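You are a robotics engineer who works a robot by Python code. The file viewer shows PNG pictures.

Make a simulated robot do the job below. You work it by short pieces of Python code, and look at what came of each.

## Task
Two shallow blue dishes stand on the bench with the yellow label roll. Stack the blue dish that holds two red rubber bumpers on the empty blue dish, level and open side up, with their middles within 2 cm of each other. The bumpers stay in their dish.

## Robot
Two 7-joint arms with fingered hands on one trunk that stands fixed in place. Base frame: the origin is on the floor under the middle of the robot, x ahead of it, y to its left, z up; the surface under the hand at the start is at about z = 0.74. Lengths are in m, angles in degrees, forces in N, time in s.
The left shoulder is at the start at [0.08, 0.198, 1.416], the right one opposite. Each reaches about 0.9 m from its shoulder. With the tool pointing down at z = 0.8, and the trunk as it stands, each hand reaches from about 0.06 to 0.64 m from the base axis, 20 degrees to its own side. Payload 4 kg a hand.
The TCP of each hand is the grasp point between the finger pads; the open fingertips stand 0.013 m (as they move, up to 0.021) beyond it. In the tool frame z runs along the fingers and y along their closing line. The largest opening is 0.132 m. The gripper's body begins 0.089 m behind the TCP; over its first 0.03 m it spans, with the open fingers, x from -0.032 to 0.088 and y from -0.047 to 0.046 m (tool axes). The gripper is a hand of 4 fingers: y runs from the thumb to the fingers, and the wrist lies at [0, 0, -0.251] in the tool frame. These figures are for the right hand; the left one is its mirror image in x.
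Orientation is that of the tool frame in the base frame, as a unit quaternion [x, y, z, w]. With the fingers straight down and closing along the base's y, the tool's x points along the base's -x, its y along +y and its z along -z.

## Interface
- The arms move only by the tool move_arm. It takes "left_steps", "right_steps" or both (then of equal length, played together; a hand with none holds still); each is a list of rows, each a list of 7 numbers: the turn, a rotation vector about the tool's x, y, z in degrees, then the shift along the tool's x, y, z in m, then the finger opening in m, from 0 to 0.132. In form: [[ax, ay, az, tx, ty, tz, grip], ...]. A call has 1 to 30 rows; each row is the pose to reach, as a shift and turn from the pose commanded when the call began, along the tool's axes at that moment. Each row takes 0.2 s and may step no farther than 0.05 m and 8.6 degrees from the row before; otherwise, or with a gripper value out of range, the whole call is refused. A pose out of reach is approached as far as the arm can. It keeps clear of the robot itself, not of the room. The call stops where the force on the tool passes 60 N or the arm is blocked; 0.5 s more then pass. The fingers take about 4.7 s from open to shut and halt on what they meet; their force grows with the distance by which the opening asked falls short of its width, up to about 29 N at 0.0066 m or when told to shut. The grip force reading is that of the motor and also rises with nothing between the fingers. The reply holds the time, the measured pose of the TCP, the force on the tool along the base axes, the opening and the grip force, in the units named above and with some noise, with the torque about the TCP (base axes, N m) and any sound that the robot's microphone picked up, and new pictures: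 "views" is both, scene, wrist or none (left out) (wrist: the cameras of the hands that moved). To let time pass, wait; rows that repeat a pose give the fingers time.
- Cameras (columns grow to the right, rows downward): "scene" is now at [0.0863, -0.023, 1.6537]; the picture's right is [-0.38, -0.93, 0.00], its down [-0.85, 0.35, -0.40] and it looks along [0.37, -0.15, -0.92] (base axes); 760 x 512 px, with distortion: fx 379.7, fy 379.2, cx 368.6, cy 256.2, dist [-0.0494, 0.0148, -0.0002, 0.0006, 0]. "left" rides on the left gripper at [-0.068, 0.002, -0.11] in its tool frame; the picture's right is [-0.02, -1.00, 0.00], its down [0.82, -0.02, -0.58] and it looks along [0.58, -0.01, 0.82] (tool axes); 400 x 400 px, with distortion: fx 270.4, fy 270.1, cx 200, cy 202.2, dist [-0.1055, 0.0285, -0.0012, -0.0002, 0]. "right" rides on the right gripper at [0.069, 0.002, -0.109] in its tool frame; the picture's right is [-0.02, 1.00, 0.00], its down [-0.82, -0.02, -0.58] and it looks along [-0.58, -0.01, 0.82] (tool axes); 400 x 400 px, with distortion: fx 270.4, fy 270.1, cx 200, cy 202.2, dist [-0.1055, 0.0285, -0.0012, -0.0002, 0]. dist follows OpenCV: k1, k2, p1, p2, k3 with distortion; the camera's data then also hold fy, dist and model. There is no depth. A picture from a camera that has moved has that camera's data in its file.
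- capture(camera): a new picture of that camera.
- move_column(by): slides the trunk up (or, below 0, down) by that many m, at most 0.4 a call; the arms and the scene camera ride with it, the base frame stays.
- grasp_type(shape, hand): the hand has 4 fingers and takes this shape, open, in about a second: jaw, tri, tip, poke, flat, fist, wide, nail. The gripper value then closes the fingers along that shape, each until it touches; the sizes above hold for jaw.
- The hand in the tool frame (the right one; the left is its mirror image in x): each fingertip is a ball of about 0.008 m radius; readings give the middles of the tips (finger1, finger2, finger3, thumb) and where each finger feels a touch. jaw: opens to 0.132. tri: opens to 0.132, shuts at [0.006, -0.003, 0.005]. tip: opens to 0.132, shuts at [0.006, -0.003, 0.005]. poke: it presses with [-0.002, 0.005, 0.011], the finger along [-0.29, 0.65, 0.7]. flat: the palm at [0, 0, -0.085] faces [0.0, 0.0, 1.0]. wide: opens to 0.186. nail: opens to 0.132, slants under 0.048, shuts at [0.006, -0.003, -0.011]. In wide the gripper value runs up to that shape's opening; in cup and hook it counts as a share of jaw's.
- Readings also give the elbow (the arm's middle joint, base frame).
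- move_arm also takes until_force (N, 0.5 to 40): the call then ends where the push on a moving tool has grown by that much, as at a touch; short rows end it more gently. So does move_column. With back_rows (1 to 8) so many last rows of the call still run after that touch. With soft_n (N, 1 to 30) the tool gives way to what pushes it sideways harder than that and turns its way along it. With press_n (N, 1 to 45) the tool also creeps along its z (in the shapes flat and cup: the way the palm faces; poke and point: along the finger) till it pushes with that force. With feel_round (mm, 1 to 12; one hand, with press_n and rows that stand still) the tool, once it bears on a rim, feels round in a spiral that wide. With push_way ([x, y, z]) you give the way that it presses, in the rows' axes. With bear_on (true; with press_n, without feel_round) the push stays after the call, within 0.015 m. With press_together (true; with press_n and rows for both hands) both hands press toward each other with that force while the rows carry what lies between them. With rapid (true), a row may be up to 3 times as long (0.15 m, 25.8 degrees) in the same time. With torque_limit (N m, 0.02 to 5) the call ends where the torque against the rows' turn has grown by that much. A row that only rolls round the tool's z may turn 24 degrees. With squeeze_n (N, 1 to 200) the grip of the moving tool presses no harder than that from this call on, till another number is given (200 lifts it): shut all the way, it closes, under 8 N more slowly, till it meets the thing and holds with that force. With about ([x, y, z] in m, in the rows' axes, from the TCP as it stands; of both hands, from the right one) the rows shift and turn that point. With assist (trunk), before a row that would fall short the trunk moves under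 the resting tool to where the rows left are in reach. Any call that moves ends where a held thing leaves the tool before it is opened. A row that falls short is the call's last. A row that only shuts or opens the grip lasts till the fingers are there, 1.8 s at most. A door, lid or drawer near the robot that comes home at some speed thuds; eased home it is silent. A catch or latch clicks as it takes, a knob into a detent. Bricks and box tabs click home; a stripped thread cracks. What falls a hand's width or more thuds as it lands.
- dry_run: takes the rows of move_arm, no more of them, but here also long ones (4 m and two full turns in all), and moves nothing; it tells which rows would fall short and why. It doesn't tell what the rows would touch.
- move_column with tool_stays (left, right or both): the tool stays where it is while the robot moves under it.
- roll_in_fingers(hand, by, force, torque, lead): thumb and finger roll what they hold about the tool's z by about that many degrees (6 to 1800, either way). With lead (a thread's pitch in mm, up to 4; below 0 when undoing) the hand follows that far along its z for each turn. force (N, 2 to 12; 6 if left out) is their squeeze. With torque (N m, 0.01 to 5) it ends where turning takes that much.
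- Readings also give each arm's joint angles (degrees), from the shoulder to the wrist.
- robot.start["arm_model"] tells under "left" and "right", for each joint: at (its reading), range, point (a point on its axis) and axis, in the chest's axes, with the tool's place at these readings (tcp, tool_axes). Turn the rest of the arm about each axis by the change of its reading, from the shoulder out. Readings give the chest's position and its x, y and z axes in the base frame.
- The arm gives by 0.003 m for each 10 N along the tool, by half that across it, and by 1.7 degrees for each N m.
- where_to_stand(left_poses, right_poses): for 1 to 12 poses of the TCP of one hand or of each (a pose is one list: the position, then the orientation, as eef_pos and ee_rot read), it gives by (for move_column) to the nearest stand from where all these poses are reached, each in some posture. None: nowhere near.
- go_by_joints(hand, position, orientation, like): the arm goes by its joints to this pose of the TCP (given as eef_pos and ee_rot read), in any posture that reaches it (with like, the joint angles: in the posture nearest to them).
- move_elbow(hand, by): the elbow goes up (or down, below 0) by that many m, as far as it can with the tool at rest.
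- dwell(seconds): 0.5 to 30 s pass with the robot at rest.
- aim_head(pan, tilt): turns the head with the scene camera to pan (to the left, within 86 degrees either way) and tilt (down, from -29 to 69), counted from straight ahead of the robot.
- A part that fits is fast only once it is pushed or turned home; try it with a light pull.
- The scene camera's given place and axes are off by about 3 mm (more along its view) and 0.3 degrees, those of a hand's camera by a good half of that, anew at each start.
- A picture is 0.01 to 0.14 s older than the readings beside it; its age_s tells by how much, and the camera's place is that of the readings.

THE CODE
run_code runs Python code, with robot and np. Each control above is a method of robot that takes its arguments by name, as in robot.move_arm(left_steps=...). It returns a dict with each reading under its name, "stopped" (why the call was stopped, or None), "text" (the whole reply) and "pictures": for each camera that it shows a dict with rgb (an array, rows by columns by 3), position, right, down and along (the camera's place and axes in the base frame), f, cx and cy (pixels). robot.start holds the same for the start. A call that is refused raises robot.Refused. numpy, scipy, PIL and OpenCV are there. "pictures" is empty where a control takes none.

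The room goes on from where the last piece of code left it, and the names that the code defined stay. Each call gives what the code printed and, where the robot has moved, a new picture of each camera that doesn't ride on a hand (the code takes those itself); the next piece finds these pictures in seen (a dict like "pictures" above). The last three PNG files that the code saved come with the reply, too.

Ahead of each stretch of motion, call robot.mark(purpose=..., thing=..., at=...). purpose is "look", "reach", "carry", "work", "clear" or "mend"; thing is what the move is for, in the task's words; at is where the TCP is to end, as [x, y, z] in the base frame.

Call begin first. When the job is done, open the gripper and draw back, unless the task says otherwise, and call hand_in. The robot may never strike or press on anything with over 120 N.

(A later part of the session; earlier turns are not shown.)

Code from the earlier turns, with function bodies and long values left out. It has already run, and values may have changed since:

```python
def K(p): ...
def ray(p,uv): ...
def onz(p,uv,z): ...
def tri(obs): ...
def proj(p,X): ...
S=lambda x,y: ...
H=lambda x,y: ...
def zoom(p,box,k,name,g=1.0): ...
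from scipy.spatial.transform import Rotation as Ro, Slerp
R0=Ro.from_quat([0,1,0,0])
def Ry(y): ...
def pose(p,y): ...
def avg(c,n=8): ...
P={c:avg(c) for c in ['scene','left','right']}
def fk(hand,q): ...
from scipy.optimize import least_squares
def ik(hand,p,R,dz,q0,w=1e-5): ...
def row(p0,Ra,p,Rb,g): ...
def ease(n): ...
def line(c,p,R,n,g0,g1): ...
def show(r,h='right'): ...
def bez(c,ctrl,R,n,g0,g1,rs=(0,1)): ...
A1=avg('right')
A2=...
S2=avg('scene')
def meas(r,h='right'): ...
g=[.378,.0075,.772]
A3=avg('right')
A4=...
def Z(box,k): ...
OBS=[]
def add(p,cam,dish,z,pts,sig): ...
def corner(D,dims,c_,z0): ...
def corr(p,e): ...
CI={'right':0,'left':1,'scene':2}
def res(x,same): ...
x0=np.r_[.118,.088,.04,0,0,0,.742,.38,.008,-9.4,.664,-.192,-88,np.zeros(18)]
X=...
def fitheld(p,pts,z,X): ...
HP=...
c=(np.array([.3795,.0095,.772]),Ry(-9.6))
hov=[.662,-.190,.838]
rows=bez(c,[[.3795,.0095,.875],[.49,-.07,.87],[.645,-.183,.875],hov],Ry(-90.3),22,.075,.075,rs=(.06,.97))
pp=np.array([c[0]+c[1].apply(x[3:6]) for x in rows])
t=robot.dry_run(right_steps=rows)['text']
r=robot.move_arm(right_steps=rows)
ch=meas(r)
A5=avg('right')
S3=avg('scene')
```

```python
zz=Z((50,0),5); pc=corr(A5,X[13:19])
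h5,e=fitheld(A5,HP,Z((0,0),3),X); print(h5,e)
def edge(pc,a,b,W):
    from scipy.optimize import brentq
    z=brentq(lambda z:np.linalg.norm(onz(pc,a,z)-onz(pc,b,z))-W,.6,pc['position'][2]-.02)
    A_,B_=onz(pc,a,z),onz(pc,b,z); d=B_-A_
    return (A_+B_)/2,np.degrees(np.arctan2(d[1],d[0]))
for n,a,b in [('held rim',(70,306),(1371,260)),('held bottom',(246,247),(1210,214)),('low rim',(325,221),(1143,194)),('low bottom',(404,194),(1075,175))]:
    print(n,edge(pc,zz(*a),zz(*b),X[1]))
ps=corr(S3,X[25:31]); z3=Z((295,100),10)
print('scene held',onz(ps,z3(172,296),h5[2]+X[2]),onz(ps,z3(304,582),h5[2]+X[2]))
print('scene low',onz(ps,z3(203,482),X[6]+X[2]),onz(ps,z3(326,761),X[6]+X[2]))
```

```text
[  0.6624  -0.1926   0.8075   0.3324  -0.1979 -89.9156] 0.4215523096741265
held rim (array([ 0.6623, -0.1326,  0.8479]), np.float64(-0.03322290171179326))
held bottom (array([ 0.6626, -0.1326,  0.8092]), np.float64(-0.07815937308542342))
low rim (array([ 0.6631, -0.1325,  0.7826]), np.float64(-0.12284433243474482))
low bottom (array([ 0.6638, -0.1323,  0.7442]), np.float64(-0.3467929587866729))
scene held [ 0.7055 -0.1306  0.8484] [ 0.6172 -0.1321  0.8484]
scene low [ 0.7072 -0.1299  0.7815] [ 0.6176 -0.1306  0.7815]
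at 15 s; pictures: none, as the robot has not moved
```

```python
rows=[row(ch[0],ch[1],ch[0]+np.array([.0007*min(1,d/.015),.0005*min(1,d/.015),-d]),ch[1],.075) for d in [.005,.010,.015,.019,.022,.024,.0255,.027,.0285,.030]]
robot.mark(purpose='carry',thing='blue dish that holds two red rubber bumpers',at=[.663,-.191,.812])
r=robot.move_arm(right_steps=rows,until_force=3); show(r); cp=meas(r)
A6=avg('right'); S4=avg('scene')
zoom(A6,(0,0,400,400),3,'r.png',.7); zoom(A6,(50,0,350,90),5,'r0.png',.6); zoom(S4,(295,100,395,195),10,'s.png',.6)
```

```text
stopped stopped in row 10 (right hand): the force on the tool changed by as much as was asked; the commanded pose now lies on the row's line, as far along as the tool got t 17.6
  right_eef_pos [0.6612, -0.1905, 0.8118]
  right_ee_rot [0.709, 0.705, 0.001, 0.001]
  right_ft_force [-0.1, -1.3, 0.4]
  right_moment [-0.02, 0.04, 0.0]
  right_finger_gap 0.0846
  right_finger_force 11.5
  right_shape jaw
  right_fingertips [[0.0172, 0.0488, 0.0049], [-0.0176, 0.0483, 0.0047], [-0.0187, -0.0508, 0.0051], [0.0184, -0.052, 0.0064]]
  right_touch [[0.018, 0.0441, 0.0044], [-0.0181, 0.0437, 0.0057], [-0.017, -0.0457, 0.0049], [0.0181, -0.0456, 0.0056]]
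  right_joint angles [-0.6, 47.7, -0.3, 44.2, 143.9, 111.4, 144.7]
  right_elbow [0.3548, -0.1959, 1.0923]
  right joints allow a turn about the tool's z of [20.0, -320.0]
  chest position [0.0025, 0.0006, 1.2924]
meas [ 0.6612 -0.1905  0.8118] [  0.1621   0.0005 -90.3242]
at 18 s; pictures: scene, r.png, r0.png, s.png
```

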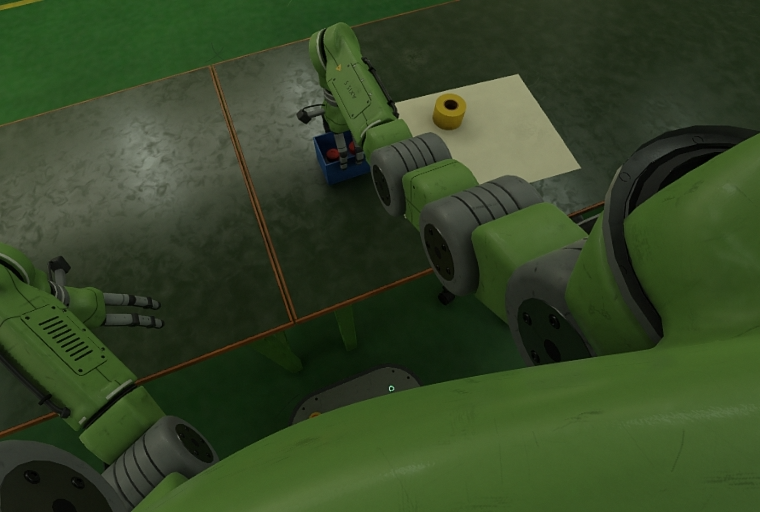

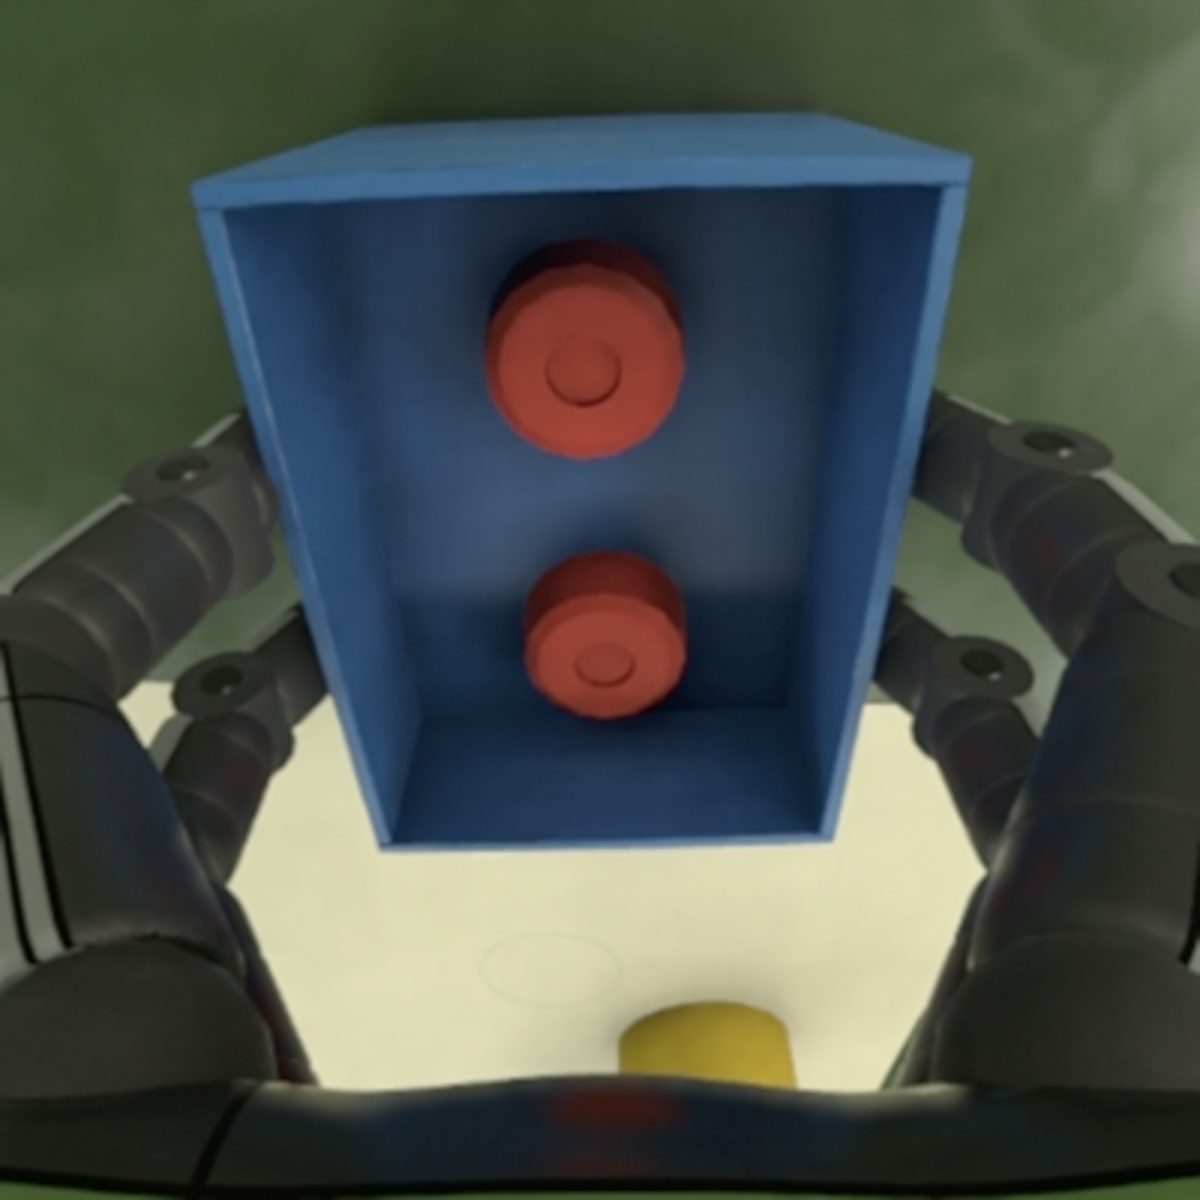

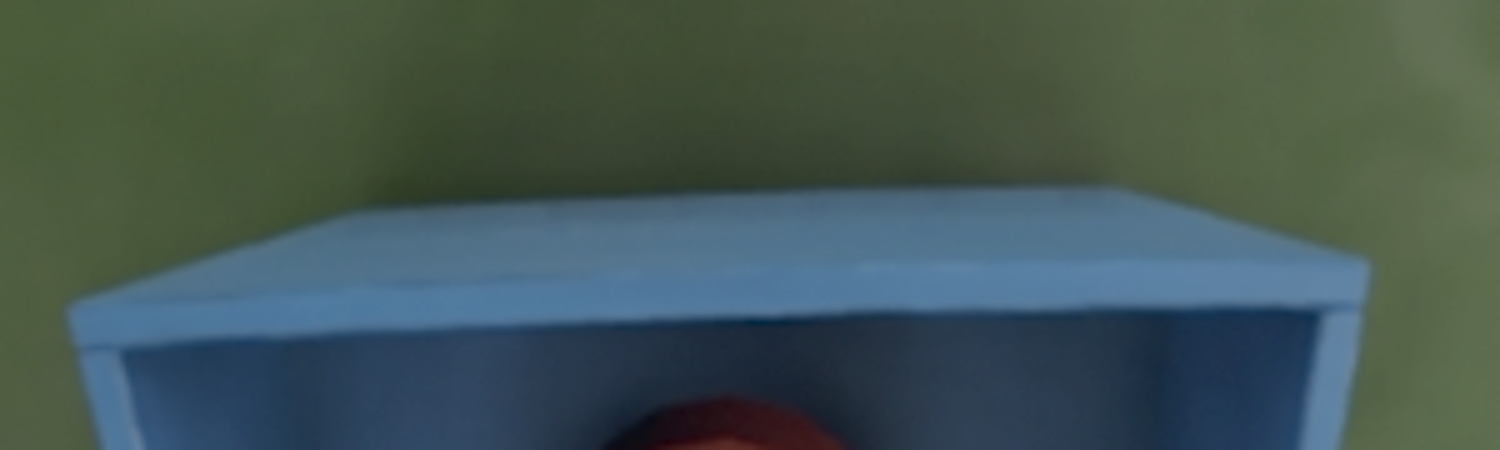

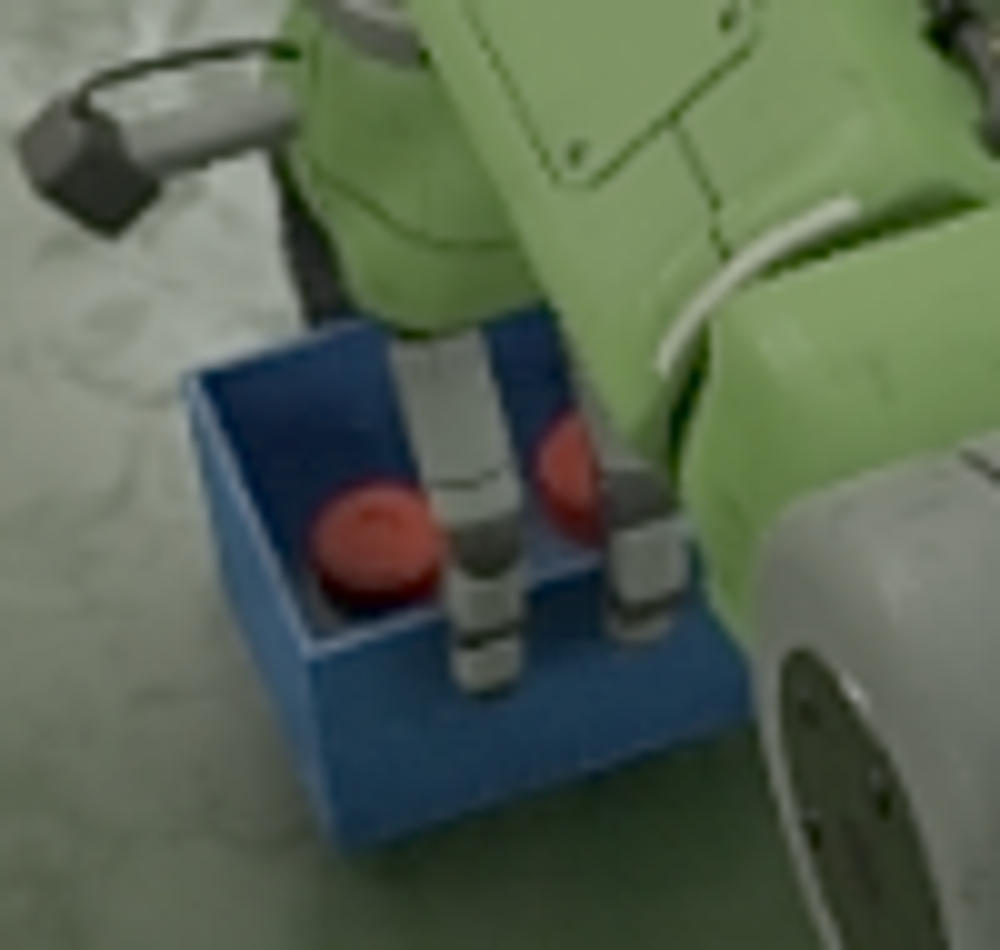

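```python
end=[.54,-.27,.905]
rows=bez(cp,[cp[0]+[0,0,.085],[.655,-.195,.91],end],Ry(-90.3),12,.112,.132)
print(np.array([cp[0]+cp[1].apply(x[3:6]) for x in rows]))
t=robot.dry_run(right_steps=rows)['text']; print(t)
assert t.startswith('every row')
robot.mark(purpose='clear',thing='blue dish that holds two red rubber bumpers',at=end)
r=robot.move_arm(right_steps=[[0,0,0,0,0,0,.112]]); show(r)
if r['stopped'] is None and r['right_finger_gap']>.105:
    r=robot.move_arm(right_steps=rows); show(r)
S5=avg('scene'); zoom(S5,(295,100,395,195),10,'s.png',.6)
```

```text
[[ 0.6612 -0.1905  0.816 ]
 [ 0.6611 -0.1906  0.8275]
 [ 0.6605 -0.191   0.845 ]
 [ 0.6577 -0.1929  0.8666]
 [ 0.6478 -0.1994  0.8881]
 [ 0.6286 -0.2121  0.9002]
 [ 0.6069 -0.2263  0.9046]
 [ 0.5861 -0.2399  0.9058]
 [ 0.5678 -0.2519  0.9059]
 [ 0.5532 -0.2614  0.9055]
 [ 0.5435 -0.2677  0.9051]
 [ 0.54   -0.27    0.905 ]]
every row is in reach
right fingertips at the last pose, as now bent (base frame): [[0.589, -0.252, 0.899], [0.589, -0.288, 0.899], [0.489, -0.288, 0.899], [0.488, -0.252, 0.898]]
stopped None t 19.2
  right_eef_pos [0.6611, -0.1904, 0.8117]
  right_ee_rot [0.709, 0.705, 0.002, 0.001]
  right_ft_force [-0.7, 0.3, 0.0]
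  right_mean force [-0.09, 0.03, 0.19]
  right_moment [0.02, 0.0, 0.01]
  right_finger_gap 0.112
  right_finger_force 0.0
  right_shape jaw
  right_fingertips [[0.0177, 0.0636, 0.0058], [-0.0181, 0.0637, 0.0048], [-0.0179, -0.0636, 0.0048], [0.0176, -0.0643, 0.0057]]
  right_joint angles [-0.6, 47.6, -0.3, 44.3, 143.9, 111.3, 144.8]
  right_elbow [0.3548, -0.1959, 1.0923]
  right joints allow a turn about the tool's z of [20.0, -320.0]
  chest position [0.0025, 0.0006, 1.2924]
stopped None t 22.3
  right_eef_pos [0.5396, -0.269, 0.9046]
  right_ee_rot [0.709, 0.705, 0.002, 0.001]
  right_ft_force [0.2, -0.1, -0.2]
  right_moment [-0.04, -0.01, -0.03]
  right_finger_gap 0.1305
  right_finger_force 0.0
  right_shape jaw
  right_fingertips [[0.0184, 0.0741, 0.0048], [-0.0175, 0.0733, 0.0056], [-0.0174, -0.0733, 0.005], [0.0179, -0.0745, 0.0047]]
  right_joint angles [9.0, 8.0, 42.2, 67.5, 108.3, 161.4, 99.6]
  right_elbow [0.2522, -0.2271, 1.044]
  right joints allow a turn about the tool's z of [70.0, -300.0]
  chest position [0.0028, 0.0003, 1.2927]
at 22 s; pictures: scene, s.png
```

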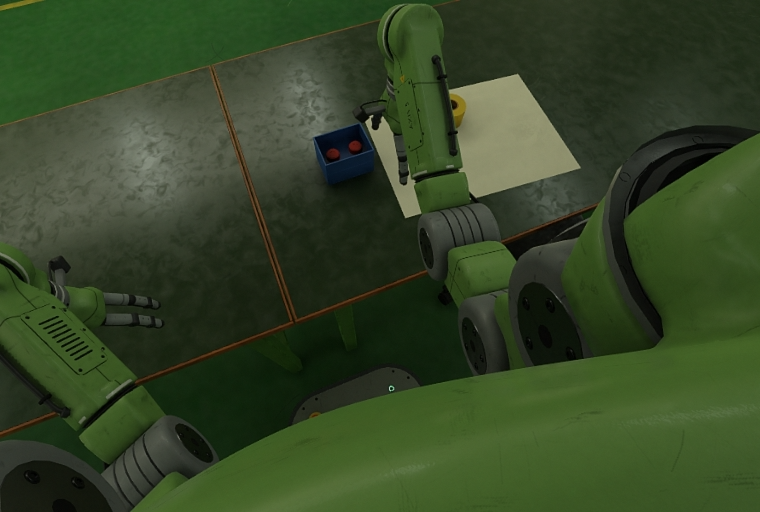

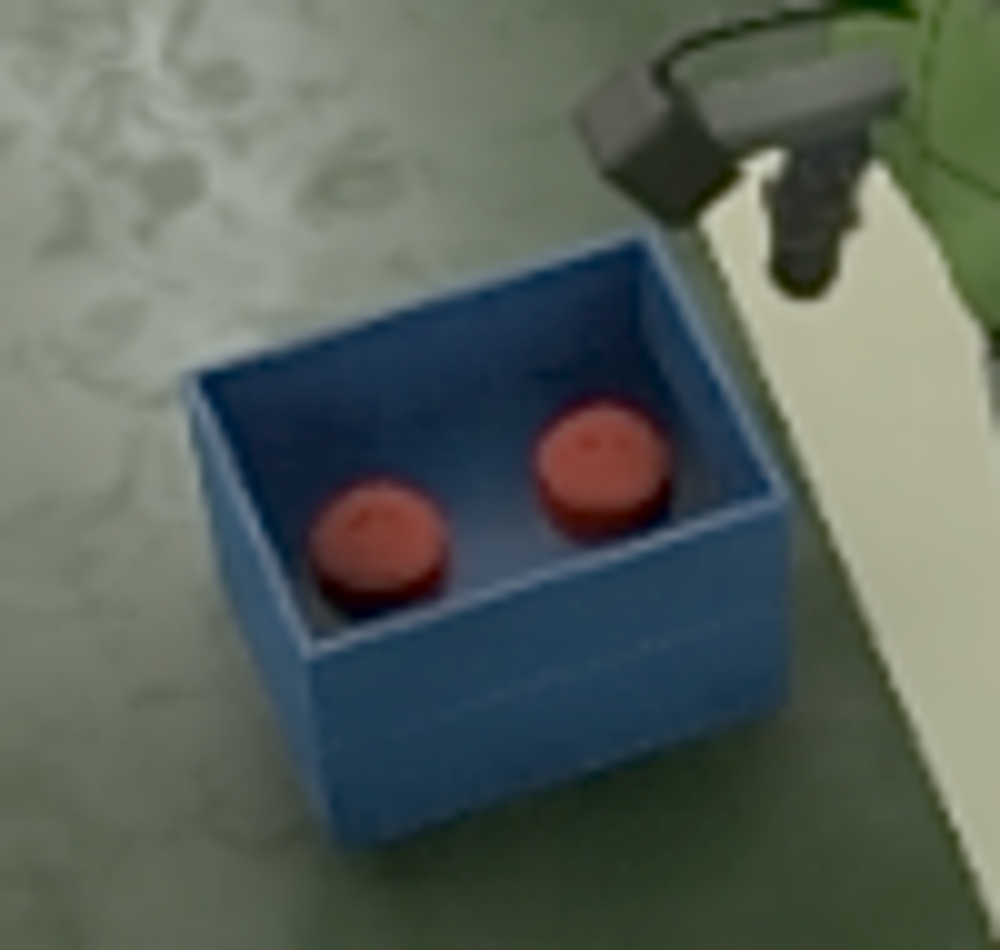

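Request:
hand_in()

```text
Handed in.
```

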